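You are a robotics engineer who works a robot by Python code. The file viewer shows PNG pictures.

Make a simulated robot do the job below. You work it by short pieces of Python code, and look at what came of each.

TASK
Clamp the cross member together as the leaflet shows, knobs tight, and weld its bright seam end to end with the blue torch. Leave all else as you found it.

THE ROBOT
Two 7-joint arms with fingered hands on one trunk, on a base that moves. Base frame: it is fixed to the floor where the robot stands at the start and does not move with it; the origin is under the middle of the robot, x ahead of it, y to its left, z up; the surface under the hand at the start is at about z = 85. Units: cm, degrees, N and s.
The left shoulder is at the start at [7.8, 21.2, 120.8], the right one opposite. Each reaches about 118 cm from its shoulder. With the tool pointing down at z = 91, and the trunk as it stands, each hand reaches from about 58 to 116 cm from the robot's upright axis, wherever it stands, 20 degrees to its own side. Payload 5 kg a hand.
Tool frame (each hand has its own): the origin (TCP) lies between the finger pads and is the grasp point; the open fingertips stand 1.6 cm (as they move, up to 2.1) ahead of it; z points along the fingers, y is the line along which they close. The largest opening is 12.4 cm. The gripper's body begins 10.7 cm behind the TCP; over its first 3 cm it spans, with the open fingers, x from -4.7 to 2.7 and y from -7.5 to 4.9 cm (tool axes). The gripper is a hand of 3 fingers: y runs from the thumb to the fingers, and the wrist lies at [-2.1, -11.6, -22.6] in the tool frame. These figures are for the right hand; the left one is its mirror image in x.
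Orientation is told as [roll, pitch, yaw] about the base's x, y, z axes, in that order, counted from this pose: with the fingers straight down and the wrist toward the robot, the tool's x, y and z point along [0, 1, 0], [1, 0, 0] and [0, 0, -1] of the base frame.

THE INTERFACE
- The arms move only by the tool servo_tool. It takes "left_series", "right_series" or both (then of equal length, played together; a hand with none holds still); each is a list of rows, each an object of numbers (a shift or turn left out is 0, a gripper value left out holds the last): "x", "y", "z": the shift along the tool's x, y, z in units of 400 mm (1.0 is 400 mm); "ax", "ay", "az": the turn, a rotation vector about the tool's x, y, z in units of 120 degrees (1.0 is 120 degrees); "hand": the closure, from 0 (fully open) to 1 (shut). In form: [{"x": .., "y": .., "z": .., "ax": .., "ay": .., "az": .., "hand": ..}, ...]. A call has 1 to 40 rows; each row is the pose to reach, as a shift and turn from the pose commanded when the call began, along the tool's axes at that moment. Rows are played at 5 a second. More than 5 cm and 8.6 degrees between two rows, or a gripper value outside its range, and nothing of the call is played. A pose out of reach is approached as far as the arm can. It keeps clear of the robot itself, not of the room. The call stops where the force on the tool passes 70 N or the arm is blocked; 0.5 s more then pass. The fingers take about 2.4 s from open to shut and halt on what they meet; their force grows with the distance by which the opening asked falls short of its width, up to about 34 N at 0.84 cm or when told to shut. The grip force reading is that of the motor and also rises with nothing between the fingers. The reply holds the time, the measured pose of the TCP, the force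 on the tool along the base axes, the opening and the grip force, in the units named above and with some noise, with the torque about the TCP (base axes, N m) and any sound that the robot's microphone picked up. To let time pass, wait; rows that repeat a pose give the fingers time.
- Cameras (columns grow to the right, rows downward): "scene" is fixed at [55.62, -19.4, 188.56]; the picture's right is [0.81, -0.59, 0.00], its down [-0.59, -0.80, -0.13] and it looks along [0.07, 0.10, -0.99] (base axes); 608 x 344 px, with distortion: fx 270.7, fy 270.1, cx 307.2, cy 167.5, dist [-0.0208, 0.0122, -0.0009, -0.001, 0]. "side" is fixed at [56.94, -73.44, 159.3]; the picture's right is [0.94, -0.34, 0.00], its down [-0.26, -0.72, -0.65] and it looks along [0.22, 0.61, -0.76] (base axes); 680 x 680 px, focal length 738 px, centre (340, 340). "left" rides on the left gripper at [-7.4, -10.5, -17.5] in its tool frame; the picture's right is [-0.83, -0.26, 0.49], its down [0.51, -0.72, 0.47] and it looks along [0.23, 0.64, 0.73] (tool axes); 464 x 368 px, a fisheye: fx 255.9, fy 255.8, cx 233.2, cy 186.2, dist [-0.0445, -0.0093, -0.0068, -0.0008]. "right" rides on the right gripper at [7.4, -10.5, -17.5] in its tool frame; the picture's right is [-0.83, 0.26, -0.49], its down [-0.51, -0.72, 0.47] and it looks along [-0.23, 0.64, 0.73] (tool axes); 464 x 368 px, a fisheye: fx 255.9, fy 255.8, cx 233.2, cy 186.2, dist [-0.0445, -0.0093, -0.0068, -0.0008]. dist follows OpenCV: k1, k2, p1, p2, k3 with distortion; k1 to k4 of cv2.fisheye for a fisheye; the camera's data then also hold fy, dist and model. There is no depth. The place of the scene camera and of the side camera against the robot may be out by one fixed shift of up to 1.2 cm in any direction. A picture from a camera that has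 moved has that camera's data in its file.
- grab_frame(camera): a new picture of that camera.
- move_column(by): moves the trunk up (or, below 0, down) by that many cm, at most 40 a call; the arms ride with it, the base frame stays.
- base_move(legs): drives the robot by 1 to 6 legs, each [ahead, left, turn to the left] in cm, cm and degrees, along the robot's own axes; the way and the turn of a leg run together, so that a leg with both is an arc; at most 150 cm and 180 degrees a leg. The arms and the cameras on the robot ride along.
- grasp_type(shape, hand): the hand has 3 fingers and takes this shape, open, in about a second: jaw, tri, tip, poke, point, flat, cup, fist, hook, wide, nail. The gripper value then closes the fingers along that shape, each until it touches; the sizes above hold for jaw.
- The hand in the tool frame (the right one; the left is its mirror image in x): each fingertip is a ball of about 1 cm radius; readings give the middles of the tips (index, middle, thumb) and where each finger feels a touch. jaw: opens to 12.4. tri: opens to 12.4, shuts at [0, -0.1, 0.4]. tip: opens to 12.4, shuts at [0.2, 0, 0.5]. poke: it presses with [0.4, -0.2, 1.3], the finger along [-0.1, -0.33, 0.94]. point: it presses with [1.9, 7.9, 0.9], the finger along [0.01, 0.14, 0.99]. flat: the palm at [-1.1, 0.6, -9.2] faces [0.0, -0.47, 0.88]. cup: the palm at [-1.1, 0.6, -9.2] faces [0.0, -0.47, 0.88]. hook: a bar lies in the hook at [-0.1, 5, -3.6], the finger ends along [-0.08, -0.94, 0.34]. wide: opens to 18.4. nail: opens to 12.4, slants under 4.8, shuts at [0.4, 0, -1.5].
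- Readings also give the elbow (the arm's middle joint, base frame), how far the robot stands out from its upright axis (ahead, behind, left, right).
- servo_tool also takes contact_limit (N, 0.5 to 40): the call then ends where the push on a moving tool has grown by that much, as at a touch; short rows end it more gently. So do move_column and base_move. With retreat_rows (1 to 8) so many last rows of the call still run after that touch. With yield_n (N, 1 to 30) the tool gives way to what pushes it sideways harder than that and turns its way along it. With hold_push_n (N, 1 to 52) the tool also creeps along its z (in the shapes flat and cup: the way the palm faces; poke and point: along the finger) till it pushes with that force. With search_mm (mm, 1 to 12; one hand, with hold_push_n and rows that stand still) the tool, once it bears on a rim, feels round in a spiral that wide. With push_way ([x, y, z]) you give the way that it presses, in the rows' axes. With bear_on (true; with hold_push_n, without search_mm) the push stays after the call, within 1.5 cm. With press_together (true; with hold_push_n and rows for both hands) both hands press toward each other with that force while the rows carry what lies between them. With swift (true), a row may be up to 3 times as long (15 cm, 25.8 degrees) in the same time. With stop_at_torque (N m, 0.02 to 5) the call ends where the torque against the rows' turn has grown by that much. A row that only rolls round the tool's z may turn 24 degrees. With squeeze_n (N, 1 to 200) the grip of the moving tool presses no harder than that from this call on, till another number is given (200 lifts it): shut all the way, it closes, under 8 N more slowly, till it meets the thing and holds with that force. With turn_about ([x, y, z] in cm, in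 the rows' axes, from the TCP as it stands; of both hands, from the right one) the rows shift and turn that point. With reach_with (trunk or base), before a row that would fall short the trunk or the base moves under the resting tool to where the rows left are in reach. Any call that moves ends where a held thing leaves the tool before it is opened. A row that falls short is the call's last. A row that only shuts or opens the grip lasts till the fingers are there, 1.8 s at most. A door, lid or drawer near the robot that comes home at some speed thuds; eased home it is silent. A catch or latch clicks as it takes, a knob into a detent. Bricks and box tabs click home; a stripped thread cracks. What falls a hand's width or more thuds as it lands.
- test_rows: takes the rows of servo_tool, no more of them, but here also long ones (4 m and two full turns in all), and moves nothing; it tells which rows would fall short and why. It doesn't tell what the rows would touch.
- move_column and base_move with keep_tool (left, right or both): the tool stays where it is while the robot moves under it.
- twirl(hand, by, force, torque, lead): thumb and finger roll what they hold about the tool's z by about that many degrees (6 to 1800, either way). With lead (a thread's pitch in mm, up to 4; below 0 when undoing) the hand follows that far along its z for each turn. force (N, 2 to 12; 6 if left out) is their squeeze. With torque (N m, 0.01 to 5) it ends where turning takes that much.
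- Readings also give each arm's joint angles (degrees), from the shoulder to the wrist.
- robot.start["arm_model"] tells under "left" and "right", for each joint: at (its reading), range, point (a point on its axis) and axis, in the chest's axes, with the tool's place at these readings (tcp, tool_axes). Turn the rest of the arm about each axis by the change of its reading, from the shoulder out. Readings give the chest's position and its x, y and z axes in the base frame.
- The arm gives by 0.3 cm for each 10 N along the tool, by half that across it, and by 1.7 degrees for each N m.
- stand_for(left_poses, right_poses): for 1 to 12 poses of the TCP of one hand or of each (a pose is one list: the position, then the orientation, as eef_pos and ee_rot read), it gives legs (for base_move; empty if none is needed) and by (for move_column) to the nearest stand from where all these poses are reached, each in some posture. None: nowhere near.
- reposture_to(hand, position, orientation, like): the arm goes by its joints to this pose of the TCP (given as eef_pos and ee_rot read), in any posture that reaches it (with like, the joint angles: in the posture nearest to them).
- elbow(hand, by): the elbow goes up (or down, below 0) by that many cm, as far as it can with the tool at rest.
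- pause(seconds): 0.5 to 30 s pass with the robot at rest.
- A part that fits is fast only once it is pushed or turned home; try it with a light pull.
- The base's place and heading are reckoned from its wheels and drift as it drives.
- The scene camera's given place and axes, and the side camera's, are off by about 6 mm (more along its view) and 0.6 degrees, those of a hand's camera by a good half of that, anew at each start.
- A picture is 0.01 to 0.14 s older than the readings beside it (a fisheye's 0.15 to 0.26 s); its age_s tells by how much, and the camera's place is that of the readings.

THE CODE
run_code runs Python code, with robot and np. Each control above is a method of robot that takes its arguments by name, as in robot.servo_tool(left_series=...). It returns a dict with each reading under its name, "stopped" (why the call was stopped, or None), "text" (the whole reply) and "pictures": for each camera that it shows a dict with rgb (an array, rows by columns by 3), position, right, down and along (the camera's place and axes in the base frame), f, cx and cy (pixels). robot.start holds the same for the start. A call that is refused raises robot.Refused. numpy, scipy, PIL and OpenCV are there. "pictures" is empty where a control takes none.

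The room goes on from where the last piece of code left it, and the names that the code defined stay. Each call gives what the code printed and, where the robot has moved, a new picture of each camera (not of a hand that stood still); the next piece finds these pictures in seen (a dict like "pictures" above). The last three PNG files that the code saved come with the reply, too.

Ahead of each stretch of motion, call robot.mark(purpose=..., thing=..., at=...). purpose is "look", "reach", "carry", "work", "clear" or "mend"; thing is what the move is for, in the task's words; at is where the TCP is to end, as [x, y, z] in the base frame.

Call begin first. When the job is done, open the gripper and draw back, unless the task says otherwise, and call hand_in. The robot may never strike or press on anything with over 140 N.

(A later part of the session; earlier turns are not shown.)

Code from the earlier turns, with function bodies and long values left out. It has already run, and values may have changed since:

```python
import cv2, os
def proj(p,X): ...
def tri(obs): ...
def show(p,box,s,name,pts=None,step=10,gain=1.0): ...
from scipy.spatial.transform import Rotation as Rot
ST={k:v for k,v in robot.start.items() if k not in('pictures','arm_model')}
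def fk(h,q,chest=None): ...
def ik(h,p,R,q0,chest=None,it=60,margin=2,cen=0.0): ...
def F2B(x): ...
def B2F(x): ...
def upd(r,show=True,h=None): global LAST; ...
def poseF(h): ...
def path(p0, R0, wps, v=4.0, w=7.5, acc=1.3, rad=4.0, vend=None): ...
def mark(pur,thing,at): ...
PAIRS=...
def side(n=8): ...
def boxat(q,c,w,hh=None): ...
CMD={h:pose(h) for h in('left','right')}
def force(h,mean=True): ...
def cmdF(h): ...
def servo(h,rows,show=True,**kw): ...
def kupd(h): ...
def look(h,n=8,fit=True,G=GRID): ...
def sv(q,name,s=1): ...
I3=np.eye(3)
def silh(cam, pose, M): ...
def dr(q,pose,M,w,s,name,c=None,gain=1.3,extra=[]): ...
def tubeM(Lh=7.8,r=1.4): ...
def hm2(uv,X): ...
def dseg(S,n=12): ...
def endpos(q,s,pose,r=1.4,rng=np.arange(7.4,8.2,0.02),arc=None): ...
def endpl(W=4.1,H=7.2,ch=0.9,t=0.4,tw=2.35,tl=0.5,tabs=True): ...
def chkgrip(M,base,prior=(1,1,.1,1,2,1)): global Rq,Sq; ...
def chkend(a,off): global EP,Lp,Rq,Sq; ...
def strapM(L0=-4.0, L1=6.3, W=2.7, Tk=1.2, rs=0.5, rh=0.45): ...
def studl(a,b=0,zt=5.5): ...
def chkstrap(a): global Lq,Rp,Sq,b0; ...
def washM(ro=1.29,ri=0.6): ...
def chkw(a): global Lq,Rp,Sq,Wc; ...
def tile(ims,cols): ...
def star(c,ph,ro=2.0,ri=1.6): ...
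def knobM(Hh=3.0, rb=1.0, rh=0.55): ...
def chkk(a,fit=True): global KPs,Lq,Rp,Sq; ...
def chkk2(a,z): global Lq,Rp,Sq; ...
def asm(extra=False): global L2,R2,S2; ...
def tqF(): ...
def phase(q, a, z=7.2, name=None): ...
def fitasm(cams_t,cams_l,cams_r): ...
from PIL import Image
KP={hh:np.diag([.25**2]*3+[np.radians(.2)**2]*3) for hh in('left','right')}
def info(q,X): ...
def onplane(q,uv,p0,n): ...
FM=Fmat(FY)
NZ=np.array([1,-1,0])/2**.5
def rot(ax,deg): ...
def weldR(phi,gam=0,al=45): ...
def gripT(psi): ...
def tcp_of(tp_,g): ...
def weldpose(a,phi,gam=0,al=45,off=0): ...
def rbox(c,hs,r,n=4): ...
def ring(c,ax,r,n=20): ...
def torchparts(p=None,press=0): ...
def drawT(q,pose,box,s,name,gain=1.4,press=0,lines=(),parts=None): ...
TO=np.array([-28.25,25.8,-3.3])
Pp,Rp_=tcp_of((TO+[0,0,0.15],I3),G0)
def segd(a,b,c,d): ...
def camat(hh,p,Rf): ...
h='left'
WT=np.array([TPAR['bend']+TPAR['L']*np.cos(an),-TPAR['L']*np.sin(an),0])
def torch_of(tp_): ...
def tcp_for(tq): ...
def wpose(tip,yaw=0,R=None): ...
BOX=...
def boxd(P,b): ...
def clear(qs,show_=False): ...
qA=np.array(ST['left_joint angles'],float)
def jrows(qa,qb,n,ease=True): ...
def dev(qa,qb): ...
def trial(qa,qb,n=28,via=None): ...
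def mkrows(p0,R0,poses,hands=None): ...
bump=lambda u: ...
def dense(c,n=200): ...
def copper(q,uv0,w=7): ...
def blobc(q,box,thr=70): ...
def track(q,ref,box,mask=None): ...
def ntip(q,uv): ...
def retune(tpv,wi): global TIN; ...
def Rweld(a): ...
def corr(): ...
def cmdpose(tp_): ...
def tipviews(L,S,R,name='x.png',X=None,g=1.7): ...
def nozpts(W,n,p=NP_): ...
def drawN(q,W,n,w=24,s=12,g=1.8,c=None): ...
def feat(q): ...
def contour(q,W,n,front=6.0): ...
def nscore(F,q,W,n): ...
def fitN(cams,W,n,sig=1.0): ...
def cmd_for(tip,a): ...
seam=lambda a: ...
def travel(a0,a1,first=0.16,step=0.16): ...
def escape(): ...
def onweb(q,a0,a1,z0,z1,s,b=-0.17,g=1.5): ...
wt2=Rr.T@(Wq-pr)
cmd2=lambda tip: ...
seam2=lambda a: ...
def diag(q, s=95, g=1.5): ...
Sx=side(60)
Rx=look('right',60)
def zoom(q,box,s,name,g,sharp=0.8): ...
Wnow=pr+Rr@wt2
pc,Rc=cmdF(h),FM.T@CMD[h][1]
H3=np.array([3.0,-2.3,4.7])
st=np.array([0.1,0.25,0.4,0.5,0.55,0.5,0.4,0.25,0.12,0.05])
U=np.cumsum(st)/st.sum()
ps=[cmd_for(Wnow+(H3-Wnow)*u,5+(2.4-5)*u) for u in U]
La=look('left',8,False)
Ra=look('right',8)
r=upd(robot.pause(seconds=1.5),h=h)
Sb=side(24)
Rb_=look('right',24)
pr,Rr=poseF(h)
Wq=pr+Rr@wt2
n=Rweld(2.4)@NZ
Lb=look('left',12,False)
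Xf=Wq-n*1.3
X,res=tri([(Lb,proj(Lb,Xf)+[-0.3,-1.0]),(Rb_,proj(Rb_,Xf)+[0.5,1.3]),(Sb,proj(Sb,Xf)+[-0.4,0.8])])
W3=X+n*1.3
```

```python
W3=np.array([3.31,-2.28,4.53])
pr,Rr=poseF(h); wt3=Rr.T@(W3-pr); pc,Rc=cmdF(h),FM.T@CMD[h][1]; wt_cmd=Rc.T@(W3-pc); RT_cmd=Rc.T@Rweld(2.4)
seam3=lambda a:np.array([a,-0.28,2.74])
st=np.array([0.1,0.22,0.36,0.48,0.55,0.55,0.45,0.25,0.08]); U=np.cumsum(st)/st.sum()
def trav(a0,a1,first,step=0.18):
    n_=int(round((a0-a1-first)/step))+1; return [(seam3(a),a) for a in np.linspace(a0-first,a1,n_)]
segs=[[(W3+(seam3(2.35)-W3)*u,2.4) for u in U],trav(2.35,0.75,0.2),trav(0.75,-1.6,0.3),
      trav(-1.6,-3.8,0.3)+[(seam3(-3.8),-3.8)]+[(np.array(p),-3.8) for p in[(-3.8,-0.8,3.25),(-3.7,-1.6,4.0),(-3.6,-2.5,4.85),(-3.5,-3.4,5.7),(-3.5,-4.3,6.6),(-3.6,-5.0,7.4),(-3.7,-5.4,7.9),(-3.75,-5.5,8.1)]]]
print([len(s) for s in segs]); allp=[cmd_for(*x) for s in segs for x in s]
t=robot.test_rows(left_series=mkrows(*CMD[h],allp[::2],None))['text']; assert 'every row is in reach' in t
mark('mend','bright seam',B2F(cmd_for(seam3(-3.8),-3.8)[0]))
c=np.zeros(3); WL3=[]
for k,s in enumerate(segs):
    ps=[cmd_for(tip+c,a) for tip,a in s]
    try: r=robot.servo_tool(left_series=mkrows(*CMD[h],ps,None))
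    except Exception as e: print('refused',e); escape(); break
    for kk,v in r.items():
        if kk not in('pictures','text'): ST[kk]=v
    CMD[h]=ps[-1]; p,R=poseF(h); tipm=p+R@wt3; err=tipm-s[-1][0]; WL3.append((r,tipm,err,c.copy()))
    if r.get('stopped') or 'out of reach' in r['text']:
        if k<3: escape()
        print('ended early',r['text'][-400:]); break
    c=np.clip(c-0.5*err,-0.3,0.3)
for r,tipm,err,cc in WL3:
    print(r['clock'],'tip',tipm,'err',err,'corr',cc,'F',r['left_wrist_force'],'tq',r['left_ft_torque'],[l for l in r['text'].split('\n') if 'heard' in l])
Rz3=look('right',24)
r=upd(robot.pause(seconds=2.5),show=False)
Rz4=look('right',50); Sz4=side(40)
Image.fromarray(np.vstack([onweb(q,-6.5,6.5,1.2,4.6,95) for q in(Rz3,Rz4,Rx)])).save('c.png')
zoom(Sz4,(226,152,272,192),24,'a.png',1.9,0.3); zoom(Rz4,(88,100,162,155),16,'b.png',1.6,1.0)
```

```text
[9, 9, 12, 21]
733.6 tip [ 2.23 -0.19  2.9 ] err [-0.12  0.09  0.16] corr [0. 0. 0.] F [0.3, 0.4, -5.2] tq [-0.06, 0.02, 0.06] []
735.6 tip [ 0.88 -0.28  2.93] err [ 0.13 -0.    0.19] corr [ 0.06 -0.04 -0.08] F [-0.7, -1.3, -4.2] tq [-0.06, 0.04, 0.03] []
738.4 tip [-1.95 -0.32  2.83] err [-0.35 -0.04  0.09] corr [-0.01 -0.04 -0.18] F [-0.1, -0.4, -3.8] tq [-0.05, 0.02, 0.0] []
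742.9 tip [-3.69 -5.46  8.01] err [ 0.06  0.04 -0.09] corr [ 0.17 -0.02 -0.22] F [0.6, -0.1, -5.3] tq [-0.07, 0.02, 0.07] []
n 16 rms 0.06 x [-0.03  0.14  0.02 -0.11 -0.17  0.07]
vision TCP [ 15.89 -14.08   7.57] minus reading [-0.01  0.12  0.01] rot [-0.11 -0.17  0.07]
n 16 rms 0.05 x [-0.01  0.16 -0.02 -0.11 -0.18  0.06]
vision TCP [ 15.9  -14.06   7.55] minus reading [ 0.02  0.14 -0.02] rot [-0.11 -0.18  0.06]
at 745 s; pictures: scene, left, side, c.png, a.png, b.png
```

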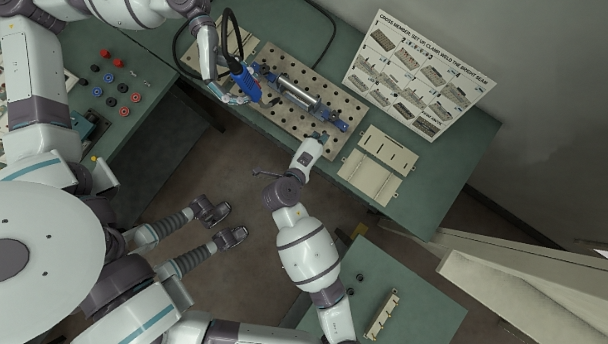

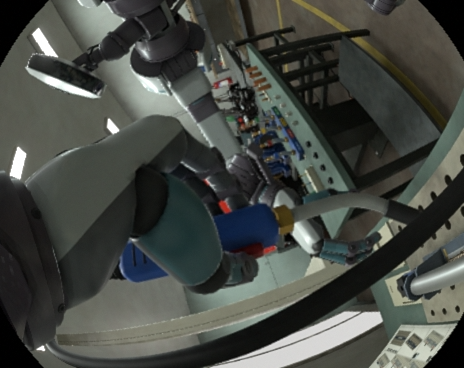

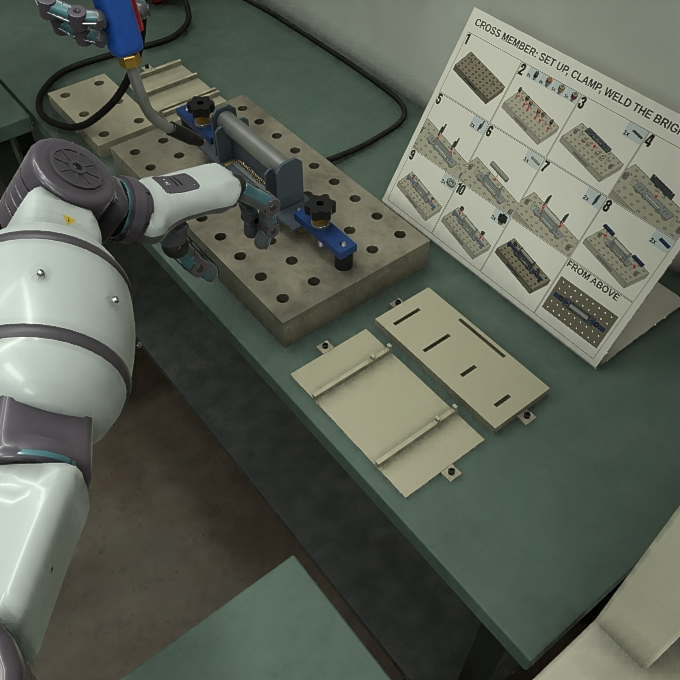

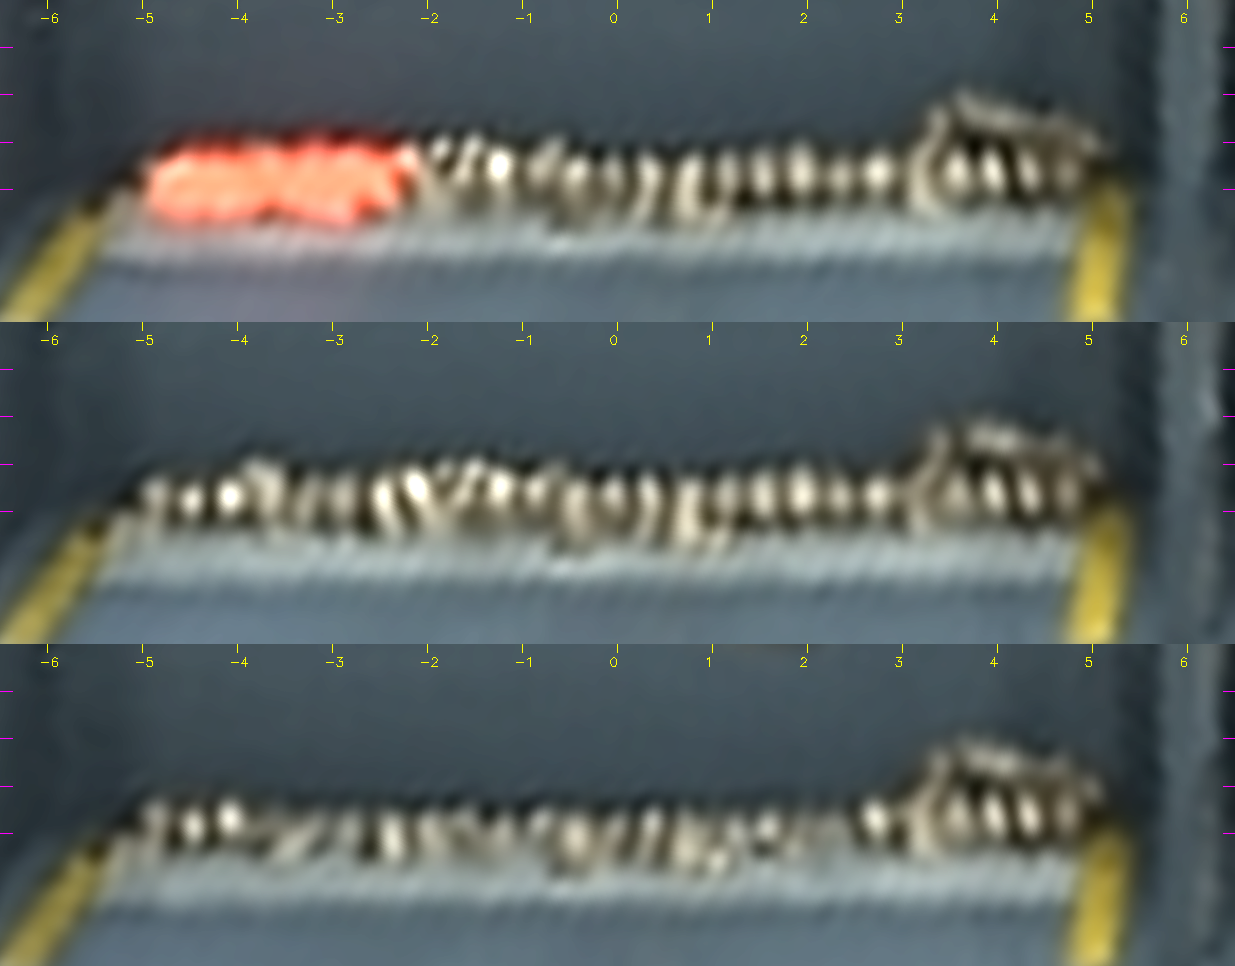

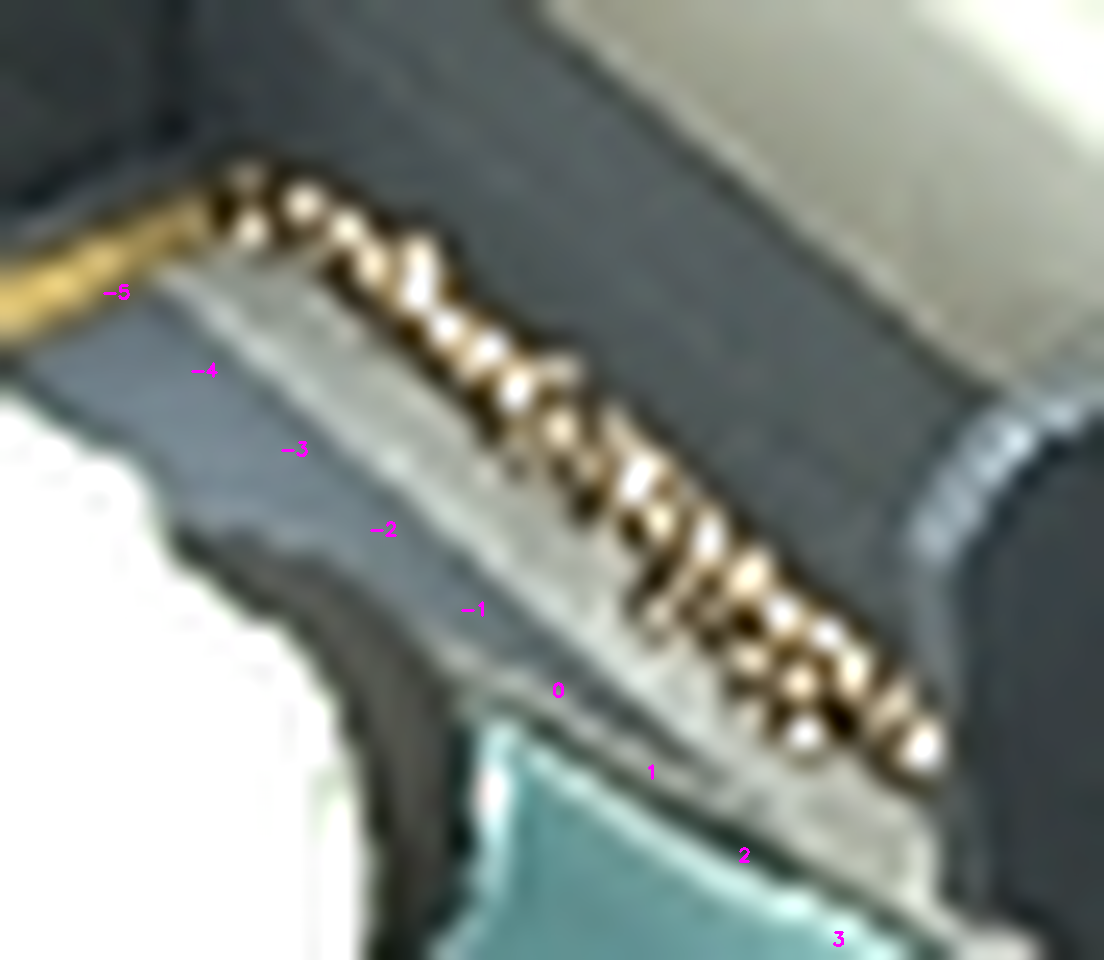

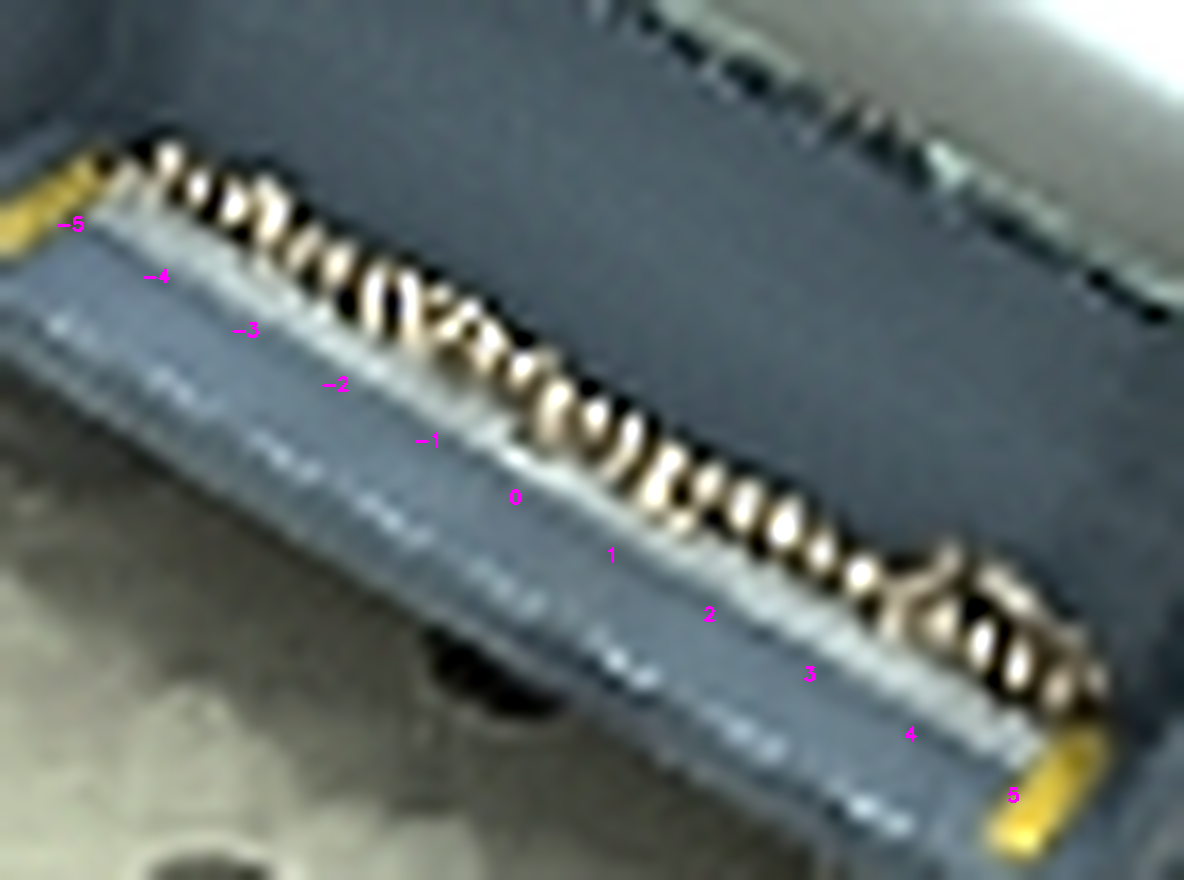

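```python
pr,Rr=poseF(h); Wnow=pr+Rr@wt3; print('tip by reading',Wnow)
H4=np.array([-2.6,-2.3,4.75]); d=H4-Wnow
st=np.array([0.1,0.25,0.45,0.6,0.7,0.7,0.6,0.45,0.3,0.15,0.05]); U=np.cumsum(st)/st.sum()
mark('mend','bright seam',cmdF(h)+d)
p0,R0=CMD[h]; ps=[(p0+FM@d*u,R0) for u in U]
r=robot.servo_tool(left_series=mkrows(p0,R0,ps,None)); upd(r,h=h); CMD[h]=ps[-1]
r=upd(robot.pause(seconds=1.5),h=h); print(ST['left_fingertips'],tqF())
Lb=look('left',12,False); Sb=side(24); Rb_=look('right',24)
pr,Rr=poseF(h); Wq=pr+Rr@wt3; n=Rweld(-3.8)@NZ; print('tip by reading',Wq)
Image.fromarray(np.hstack([drawN(q,Wq,n,w=18,s=12,g=2) for q in(Lb,Sb,Rb_)])).save('b.png')
Image.fromarray(np.hstack([show(q,boxat(q,Wq-0.8*n,12),18,'x.png',gain=2) for q in(Lb,Sb,Rb_)])).save('x.png')
```

```text
tip by reading [-3.69 -5.47  7.99]
  | left_touch: [[-1.24, 2.28, 0.39], [1.26, 2.31, 0.47], [0.01, -2.31, 0.26]] | left joints allow a turn about the tool's z of: [170.0, -150.0]
left t=748.1 F[ -4.36 -10.46  24.97] rpy[  74.8   -0.1 -169.8] force(F)[-0.25 -0.45 -4.6 ] tq[-0.04 -0.04  0.01] w=3.57 g=34.0 q=[121, 68, -89, 109, -14, 60, 19] elbF[-63. -28.  32.]
  | left_mean force: [-0.08, -0.01, -4.65] | left_touch: [[-1.25, 2.35, 0.54], [1.34, 2.33, 0.51], [0.07, -2.28, 0.3]] | right_mean force: [-0.09, -0.09, -0.25]
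left t=749.6 F[ -4.5  -10.45  25.02] rpy[  74.8   -0.1 -169.8] force(F)[-0.02 -0.08 -4.65] tq[-0.03 -0.01  0.01] w=3.57 g=34.0 q=[121, 68, -89, 109, -14, 60, 19] elbF[-63. -28.  32.]
[[-1.28, 2.91, 0.47], [1.28, 2.93, 0.5], [0.04, -2.96, 0.35]] [-0.03 -0.01  0.01]
n 16 rms 0.06 x [-0.01  0.15 -0.03 -0.08 -0.18  0.06]
vision TCP [ 15.9  -14.06   7.54] minus reading [ 0.02  0.14 -0.03] rot [-0.08 -0.18  0.06]
tip by reading [-2.8  -2.44  4.82]
at 750 s; pictures: scene, left, side, b.png, x.png
```

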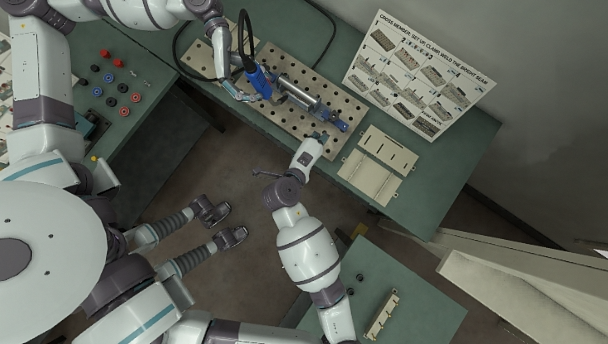

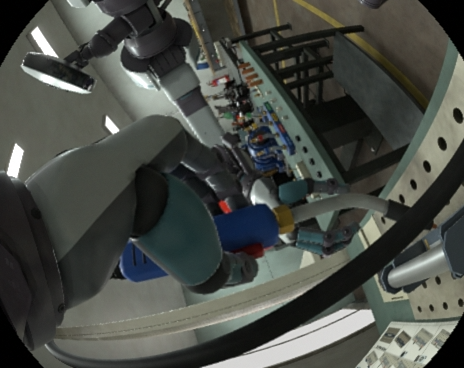

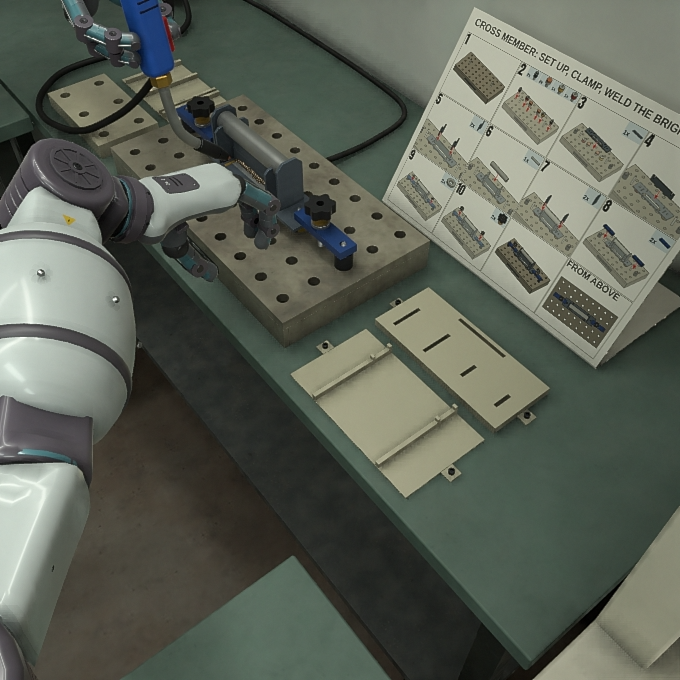

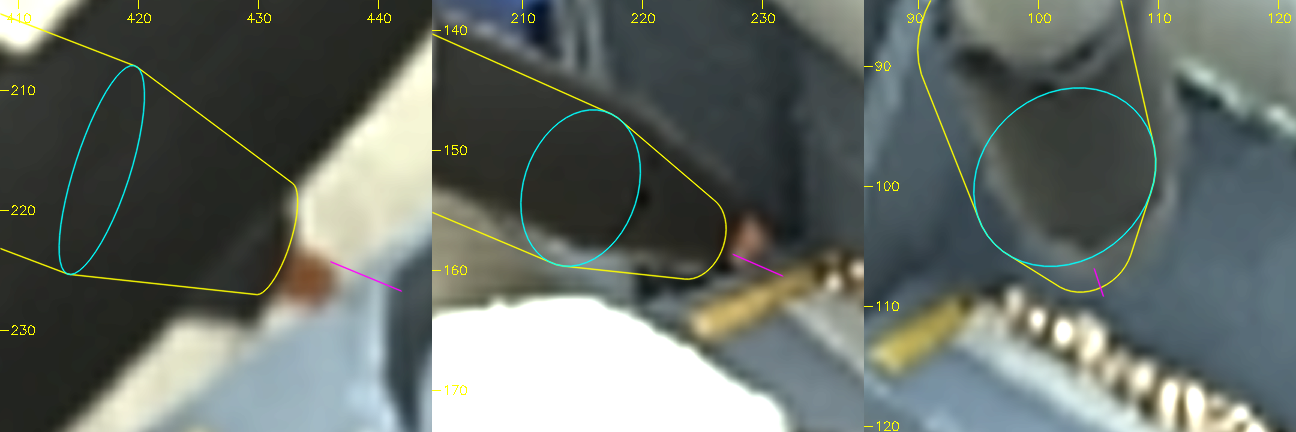

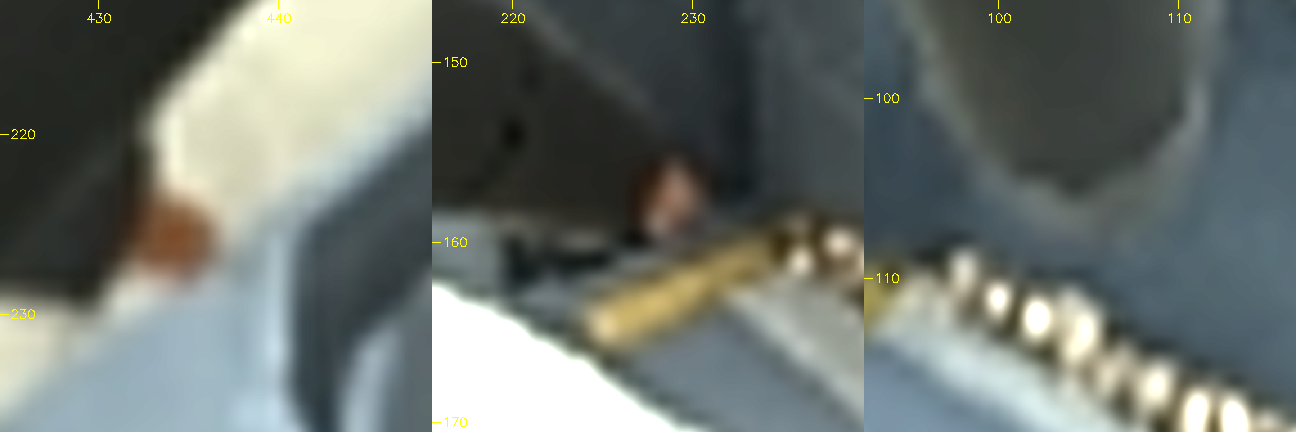

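```python
Xf=Wq-n*1.3
X,res=tri([(Lb,proj(Lb,Xf)+[-0.6,2.2]),(Rb_,proj(Rb_,Xf)+[2.0,-1.2]),(Sb,proj(Sb,Xf)+[2.0,-0.7])]); W4=X+n*1.3; print(W4,res)
X2,res=tri([(Rb_,proj(Rb_,Xf)+[2.0,-1.2]),(Sb,proj(Sb,Xf)+[2.0,-0.7])]); print(X2+n*1.3,res)
Image.fromarray(np.hstack([drawN(q,W4,n,w=18,s=12,g=2) for q in(Lb,Sb,Rb_)])).save('b.png')
```

```text
[-2.65 -2.24  4.95] [array([0. , 0.5]), array([0. , 0.3]), array([-0.4, -0.1])]
[-2.69 -2.17  4.91] [array([-0. ,  0.2]), array([-0. , -0.2])]
at 750 s; pictures: x.png, b.png
```

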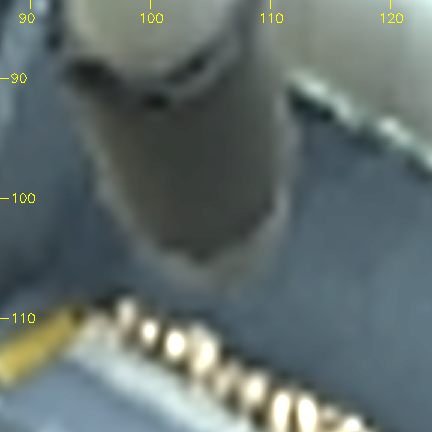

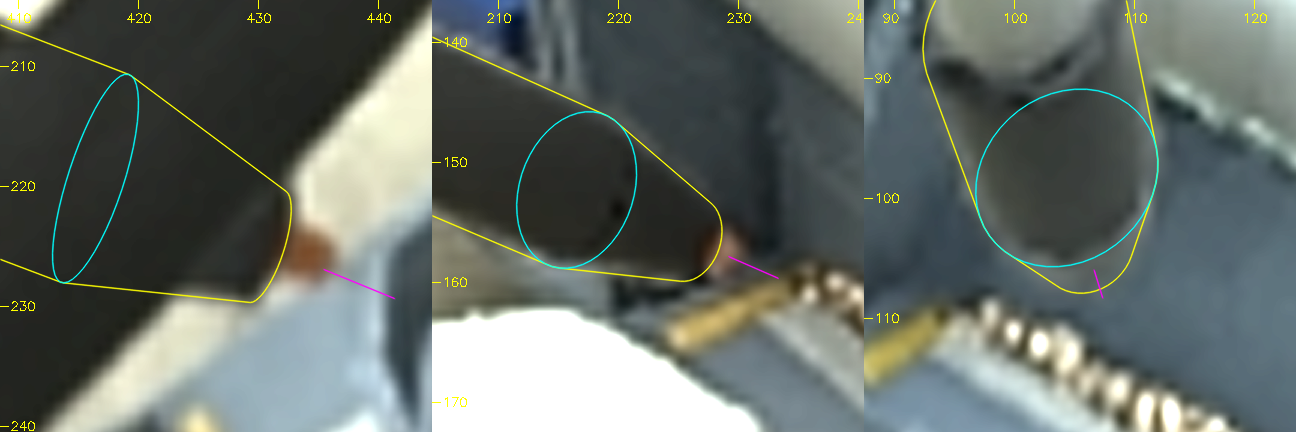

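```python
W4=np.array([-2.66,-2.22,4.94]); p0,R0=CMD[h]
seam4=lambda a:np.array([a,-0.34,2.74])
st=np.array([0.1,0.22,0.36,0.48,0.55,0.55,0.45,0.25,0.08]); U=np.cumsum(st)/st.sum()
tips=[W4+(seam4(-2.1)-W4)*u for u in U]+[seam4(a) for a in np.linspace(-2.02,-0.85,9)]+[np.array(p) for p in[(-0.9,-0.8,3.2),(-1.1,-1.6,4.0),(-1.5,-2.5,4.85),(-2.0,-3.4,5.7),(-2.6,-4.3,6.6),(-3.1,-5.0,7.4),(-3.4,-5.4,7.9),(-3.5,-5.5,8.1)]]
ps=[(p0+FM@(t-W4),R0) for t in tips]; rows=mkrows(p0,R0,ps,None)
assert 'every row is in reach' in robot.test_rows(left_series=rows)['text']
mark('mend','bright seam',B2F(ps[17][0]))
r=robot.servo_tool(left_series=rows)
if r.get('stopped') or 'out of reach' in r['text']:
    upd(r,show=False); escape(); print('ended early',r['text'][-300:])
upd(r,h=h); CMD[h]=ps[-1]
Rz5=look('right',24)
r=upd(robot.pause(seconds=2.5),show=False)
Rz6=look('right',50); Sz6=side(40)
Image.fromarray(np.vstack([onweb(q,-6.5,6.5,1.2,4.6,95) for q in(Rz5,Rz6,Rz4)])).save('c.png')
zoom(Sz6,(226,152,272,192),24,'a.png',1.9,0.3); zoom(Rz6,(88,100,162,155),16,'b.png',1.6,1.0)
```

```text
| left_touch: [[-1.24, 2.32, 0.58], [1.36, 2.23, 0.39], [-0.07, -2.4, 0.27]] | left joints allow a turn about the tool's z of: [140.0, -150.0]
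left t=755.2 F[ -5.3  -13.69  28.39] rpy[  75.     0.  -170.1] force(F)[ 1.24 -0.72 -4.5 ] tq[-0.07 -0.01 -0.01] w=3.57 g=34.3 q=[127, 71, -90, 114, -12, 59, 22] elbF[-65. -30.  32.]
n 16 rms 0.05 x [ 0.01  0.11  0.02 -0.09 -0.17  0.09]
vision TCP [ 15.9  -14.09   7.6 ] minus reading [0.02 0.1  0.02] rot [-0.09 -0.17  0.09]
n 16 rms 0.05 x [-0.01  0.15 -0.03 -0.09 -0.19  0.06]
vision TCP [ 15.9  -14.06   7.55] minus reading [ 0.02  0.14 -0.03] rot [-0.09 -0.19  0.06]
at 758 s; pictures: scene, left, side, c.png, a.png, b.png
```

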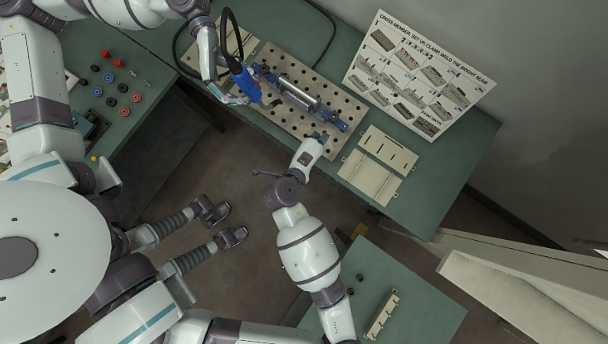

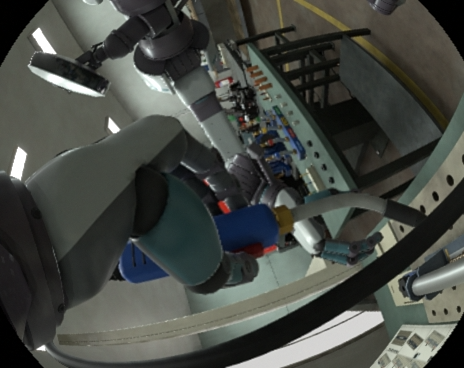

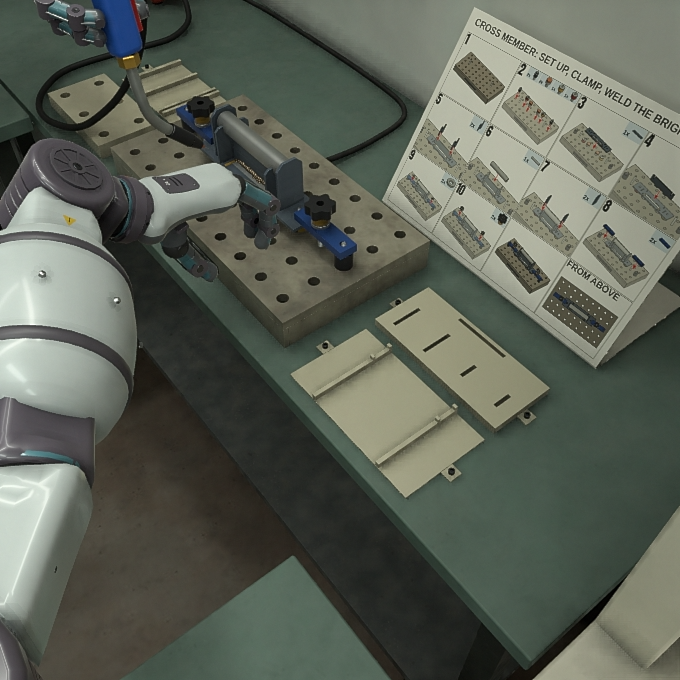

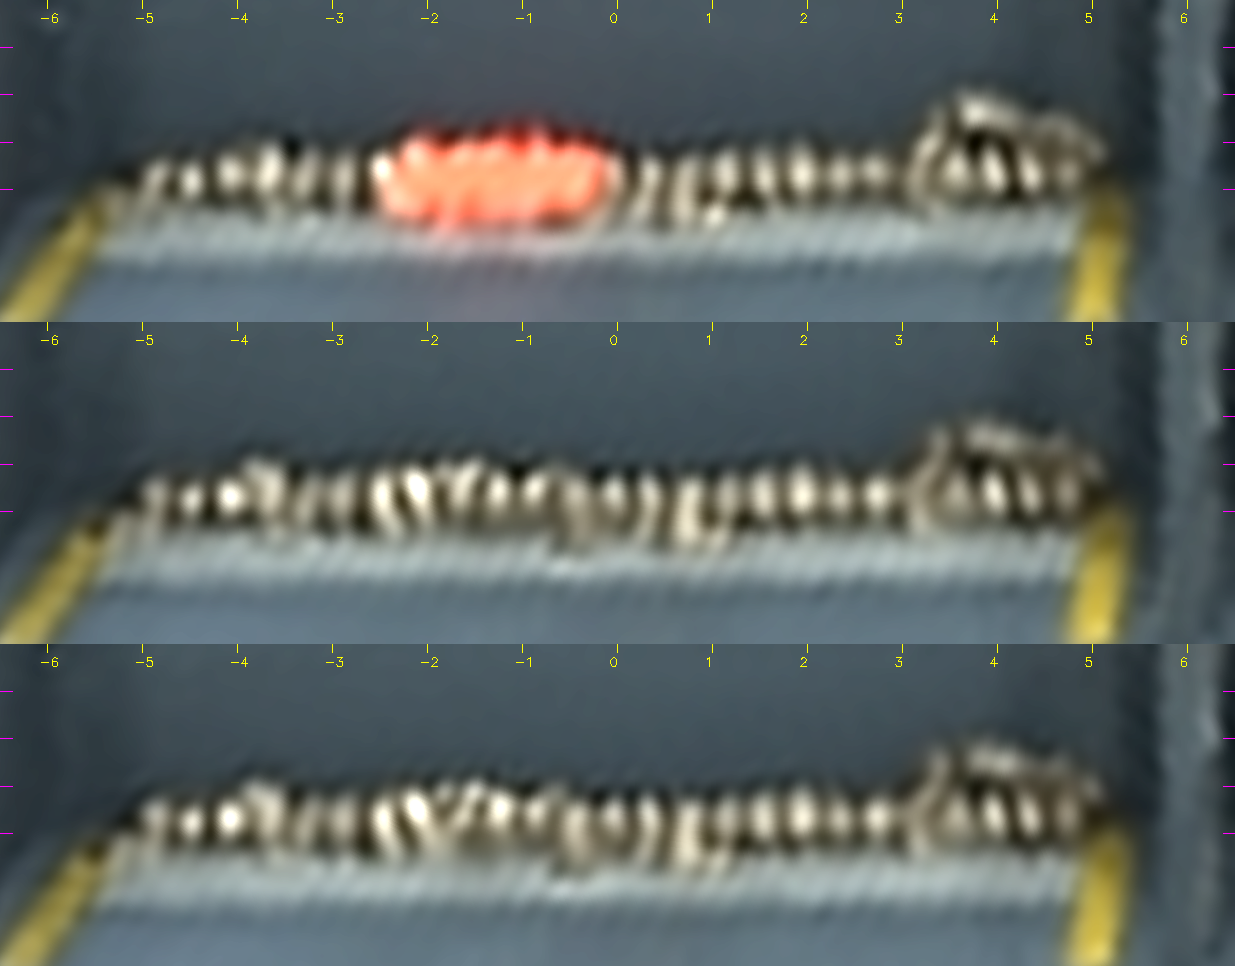

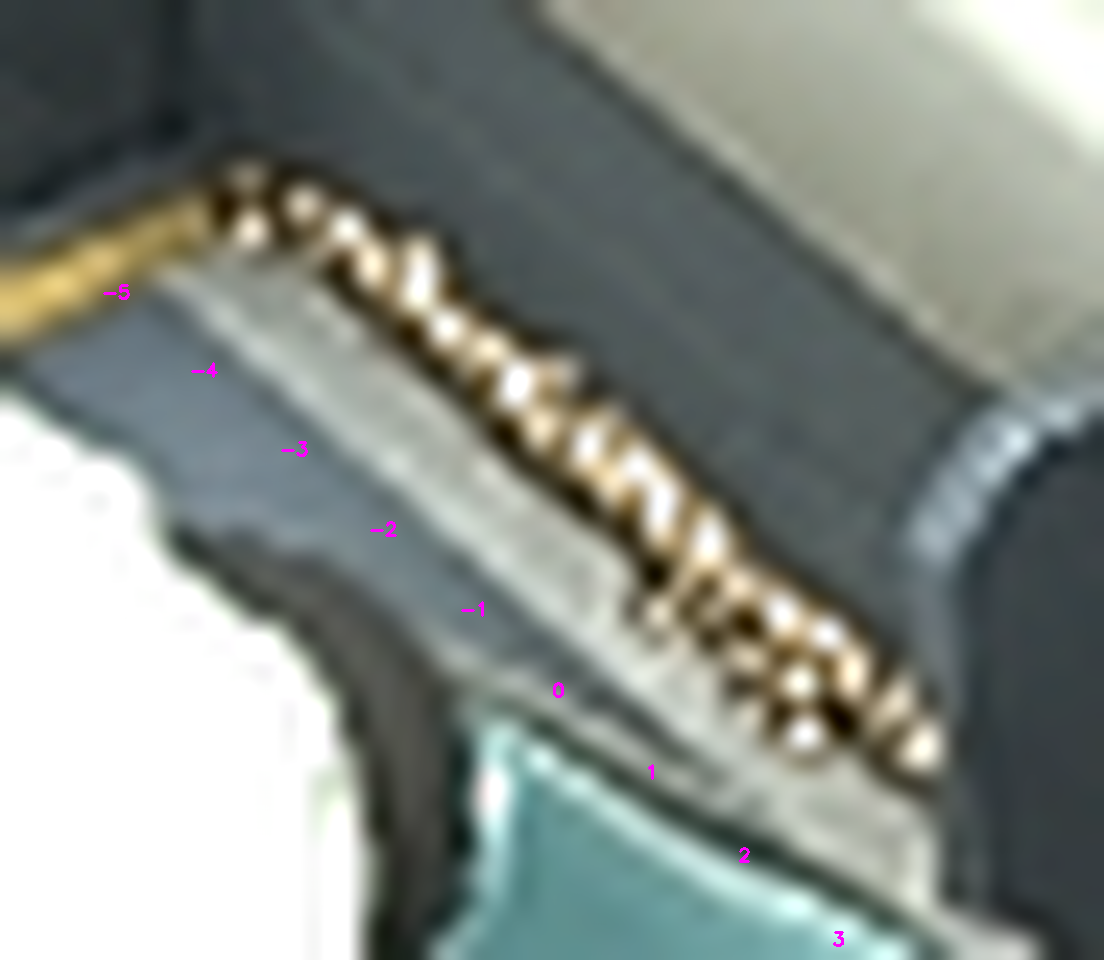

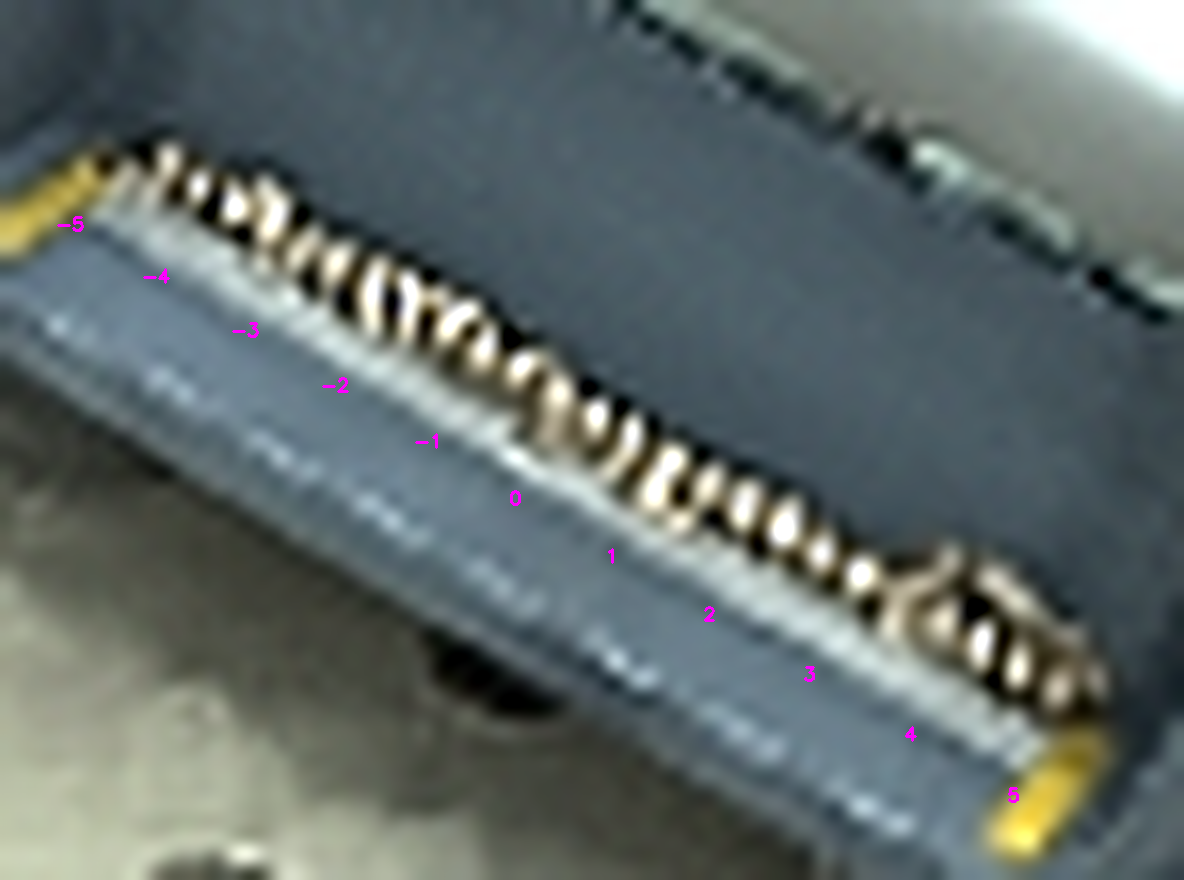

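```python
KP[h]=np.diag([.1**2]*3+[np.radians(.2)**2]*3); kupd(h)
qc=np.array(ST['left_joint angles'],float)
# tool pose that lays the torch where it was
Pl,Rl=tcp_for((TO+[0,-0.1,0],I3)); print('lay pose',Pl,np.degrees(Rot.from_matrix(Rl@Rp_.T).as_rotvec()))
PA=Pl+[-0.3,-1.0,11]; qA2,e=ik('left',F2B(PA),FM@Rl,qA); print(np.round(qA2),e)
P1,R1_=wpose((-6,-7,12),7); q1,e=ik('left',F2B(P1),FM@R1_,qc); print(np.round(q1),e)
def Fpose(q): P,Q,_,_=fk(h,q); return B2F(P),Q
us=np.linspace(0,1,13)[1:]
P0f,Q0f=Fpose(qc); off=cmdF(h)-P0f
wps=[(P1,FM@R1_)]+[(Fpose(q1+(qA2-q1)*u)[0]+np.array([0,-3.5,-2.0])*np.sin(np.pi*min((1-u)/0.6,1)),Fpose(q1+(qA2-q1)*u)[1]) for u in us]+[(Pl+[0,-0.2,4.5],FM@Rl)]
ps=path(*CMD[h],[(F2B(a),b) for a,b in wps],v=3.0,w=6.5,acc=0.7,rad=3); print(len(ps))
tips=np.array([torch_of((B2F(p),FM.T@R))[0]+torch_of((B2F(p),FM.T@R))[1]@WT for p,R in ps]); print(np.round(tips[::2],1))
print({k:round(boxd(tips,b).min(),1) for k,b in BOX.items()})
rear=np.array([torch_of((B2F(p),FM.T@R))[0]+torch_of((B2F(p),FM.T@R))[1]@[-15,0,0] for p,R in ps]); print(rear.max(0))
rows=mkrows(*CMD[h],ps,None); print(robot.test_rows(left_series=rows[:40])['text'][:300])
print(robot.test_rows(left_series=mkrows(*CMD[h],ps[::2]+[(F2B(Pl),FM@Rl),(F2B(Pl+[0,-5,20]),FM@Rl)],None))['text'][:300])
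```

```text
lay pose [-28.4   25.32  -2.82] [0.15 0.07 1.18]
[112.  63. -80.  80.  78. -50.  46.] 6.895212570085031e-05
[133.  68. -90. 111. -14.  65.  33.] 0.00927092486574883
36
[[-4.2 -5.8  8.9]
 [-5.8 -6.6 11.7]
 [-3.4 -5.7 13.9]
 [-1.2 -3.8 15.8]
 [ 0.3 -1.4 17.6]
 [ 1.2  1.4 19. ]
 [ 1.6  4.4 19.9]
 [ 1.4  7.1 20.1]
 [ 0.7  9.  19.3]
 [-0.3 10.7 17.9]
 [-1.5 12.3 16.3]
 [-2.9 13.7 14.4]
 [-4.3 15.  12.5]
 [-5.7 16.  10.8]
 [-7.  16.6  9.3]
 [-8.  16.9  8.1]
 [-8.3 17.4  4.4]
 [-8.1 17.7  1.6]]
{'fixture': np.float64(5.4), 'asm': np.float64(2.8), 'knobL': np.float64(7.1), 'knobR': np.float64(14.0), 'leaflet': np.float64(10.5), 'bench': np.float64(6.2), 'wall': np.float64(21.9), 'welder': np.float64(58.8), 'rhand': np.float64(6.7)}
[-4.89 28.94 52.34]
every row is in reach
left fingertips at the last pose, as now bent (base frame): [[94.2, 47.1, 91.5], [93.4, 49.3, 90.6], [88.2, 46.2, 91.2]]
every row is in reach
left fingertips at the last pose, as now bent (base frame): [[89.6, 45.6, 107.0], [88.8, 47.8, 106.1], [83.7, 44.7, 106.8]]
at 758 s; pictures: scene, side
```

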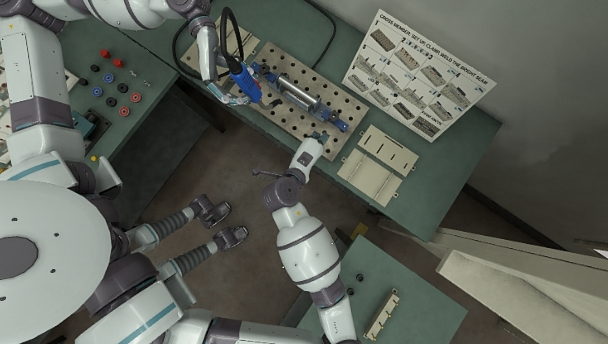

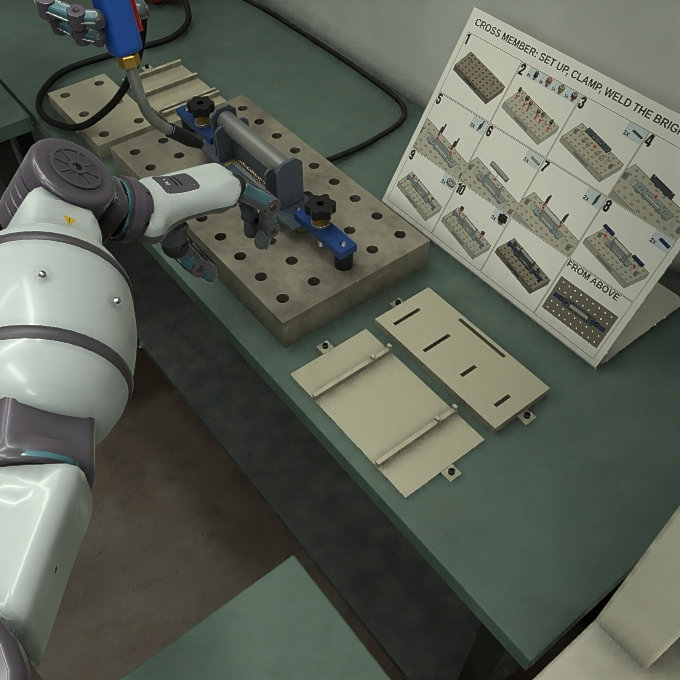

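```python
mark('carry','blue torch',Pl)
r=servo(h,rows)
print(force(h),tqF(),ST['left_fingertips'],[l for l in r['text'].split('\n') if 'heard' in l])
Lc=look('left',12,False); Sc=side(16); Rc_=look('right',16)
tq=torch_of(poseF(h))
drawT(Lc,tq,(100,130,464,330),3.3,'a.png'); drawT(Sc,tq,(150,0,400,160),4.5,'b.png')
```

```text
| left_touch: [[-1.18, 2.34, 0.48], [1.34, 2.24, 0.46], [0.13, -2.29, 0.27]] | left joints allow a turn about the tool's z of: [90.0, -120.0]
left t=765.2 F[-28.57  25.05   1.46] rpy[-21.9  -0.3   1.1] force(F)[ 0.03  0.41 -4.1 ] tq[ 0.04 -0.08 -0.06] w=3.62 g=34.9 q=[110, 62, -86, 78, 78, -43, 46] elbF[-60. -25.  26.]
[ 0.4  0.1 -4.1] [ 0.04 -0.08 -0.06] [[-1.25, 2.96, 0.49], [1.31, 2.9, 0.5], [0.07, -2.95, 0.29]] []
n 16 rms 0.06 x [ 0.04  0.18 -0.02 -0.11 -0.08  0.12]
vision TCP [ 15.89 -14.03   7.54] minus reading [ 0.03  0.16 -0.04] rot [-0.11 -0.08  0.12]
at 765 s; pictures: scene, left, side, a.png, b.png
```

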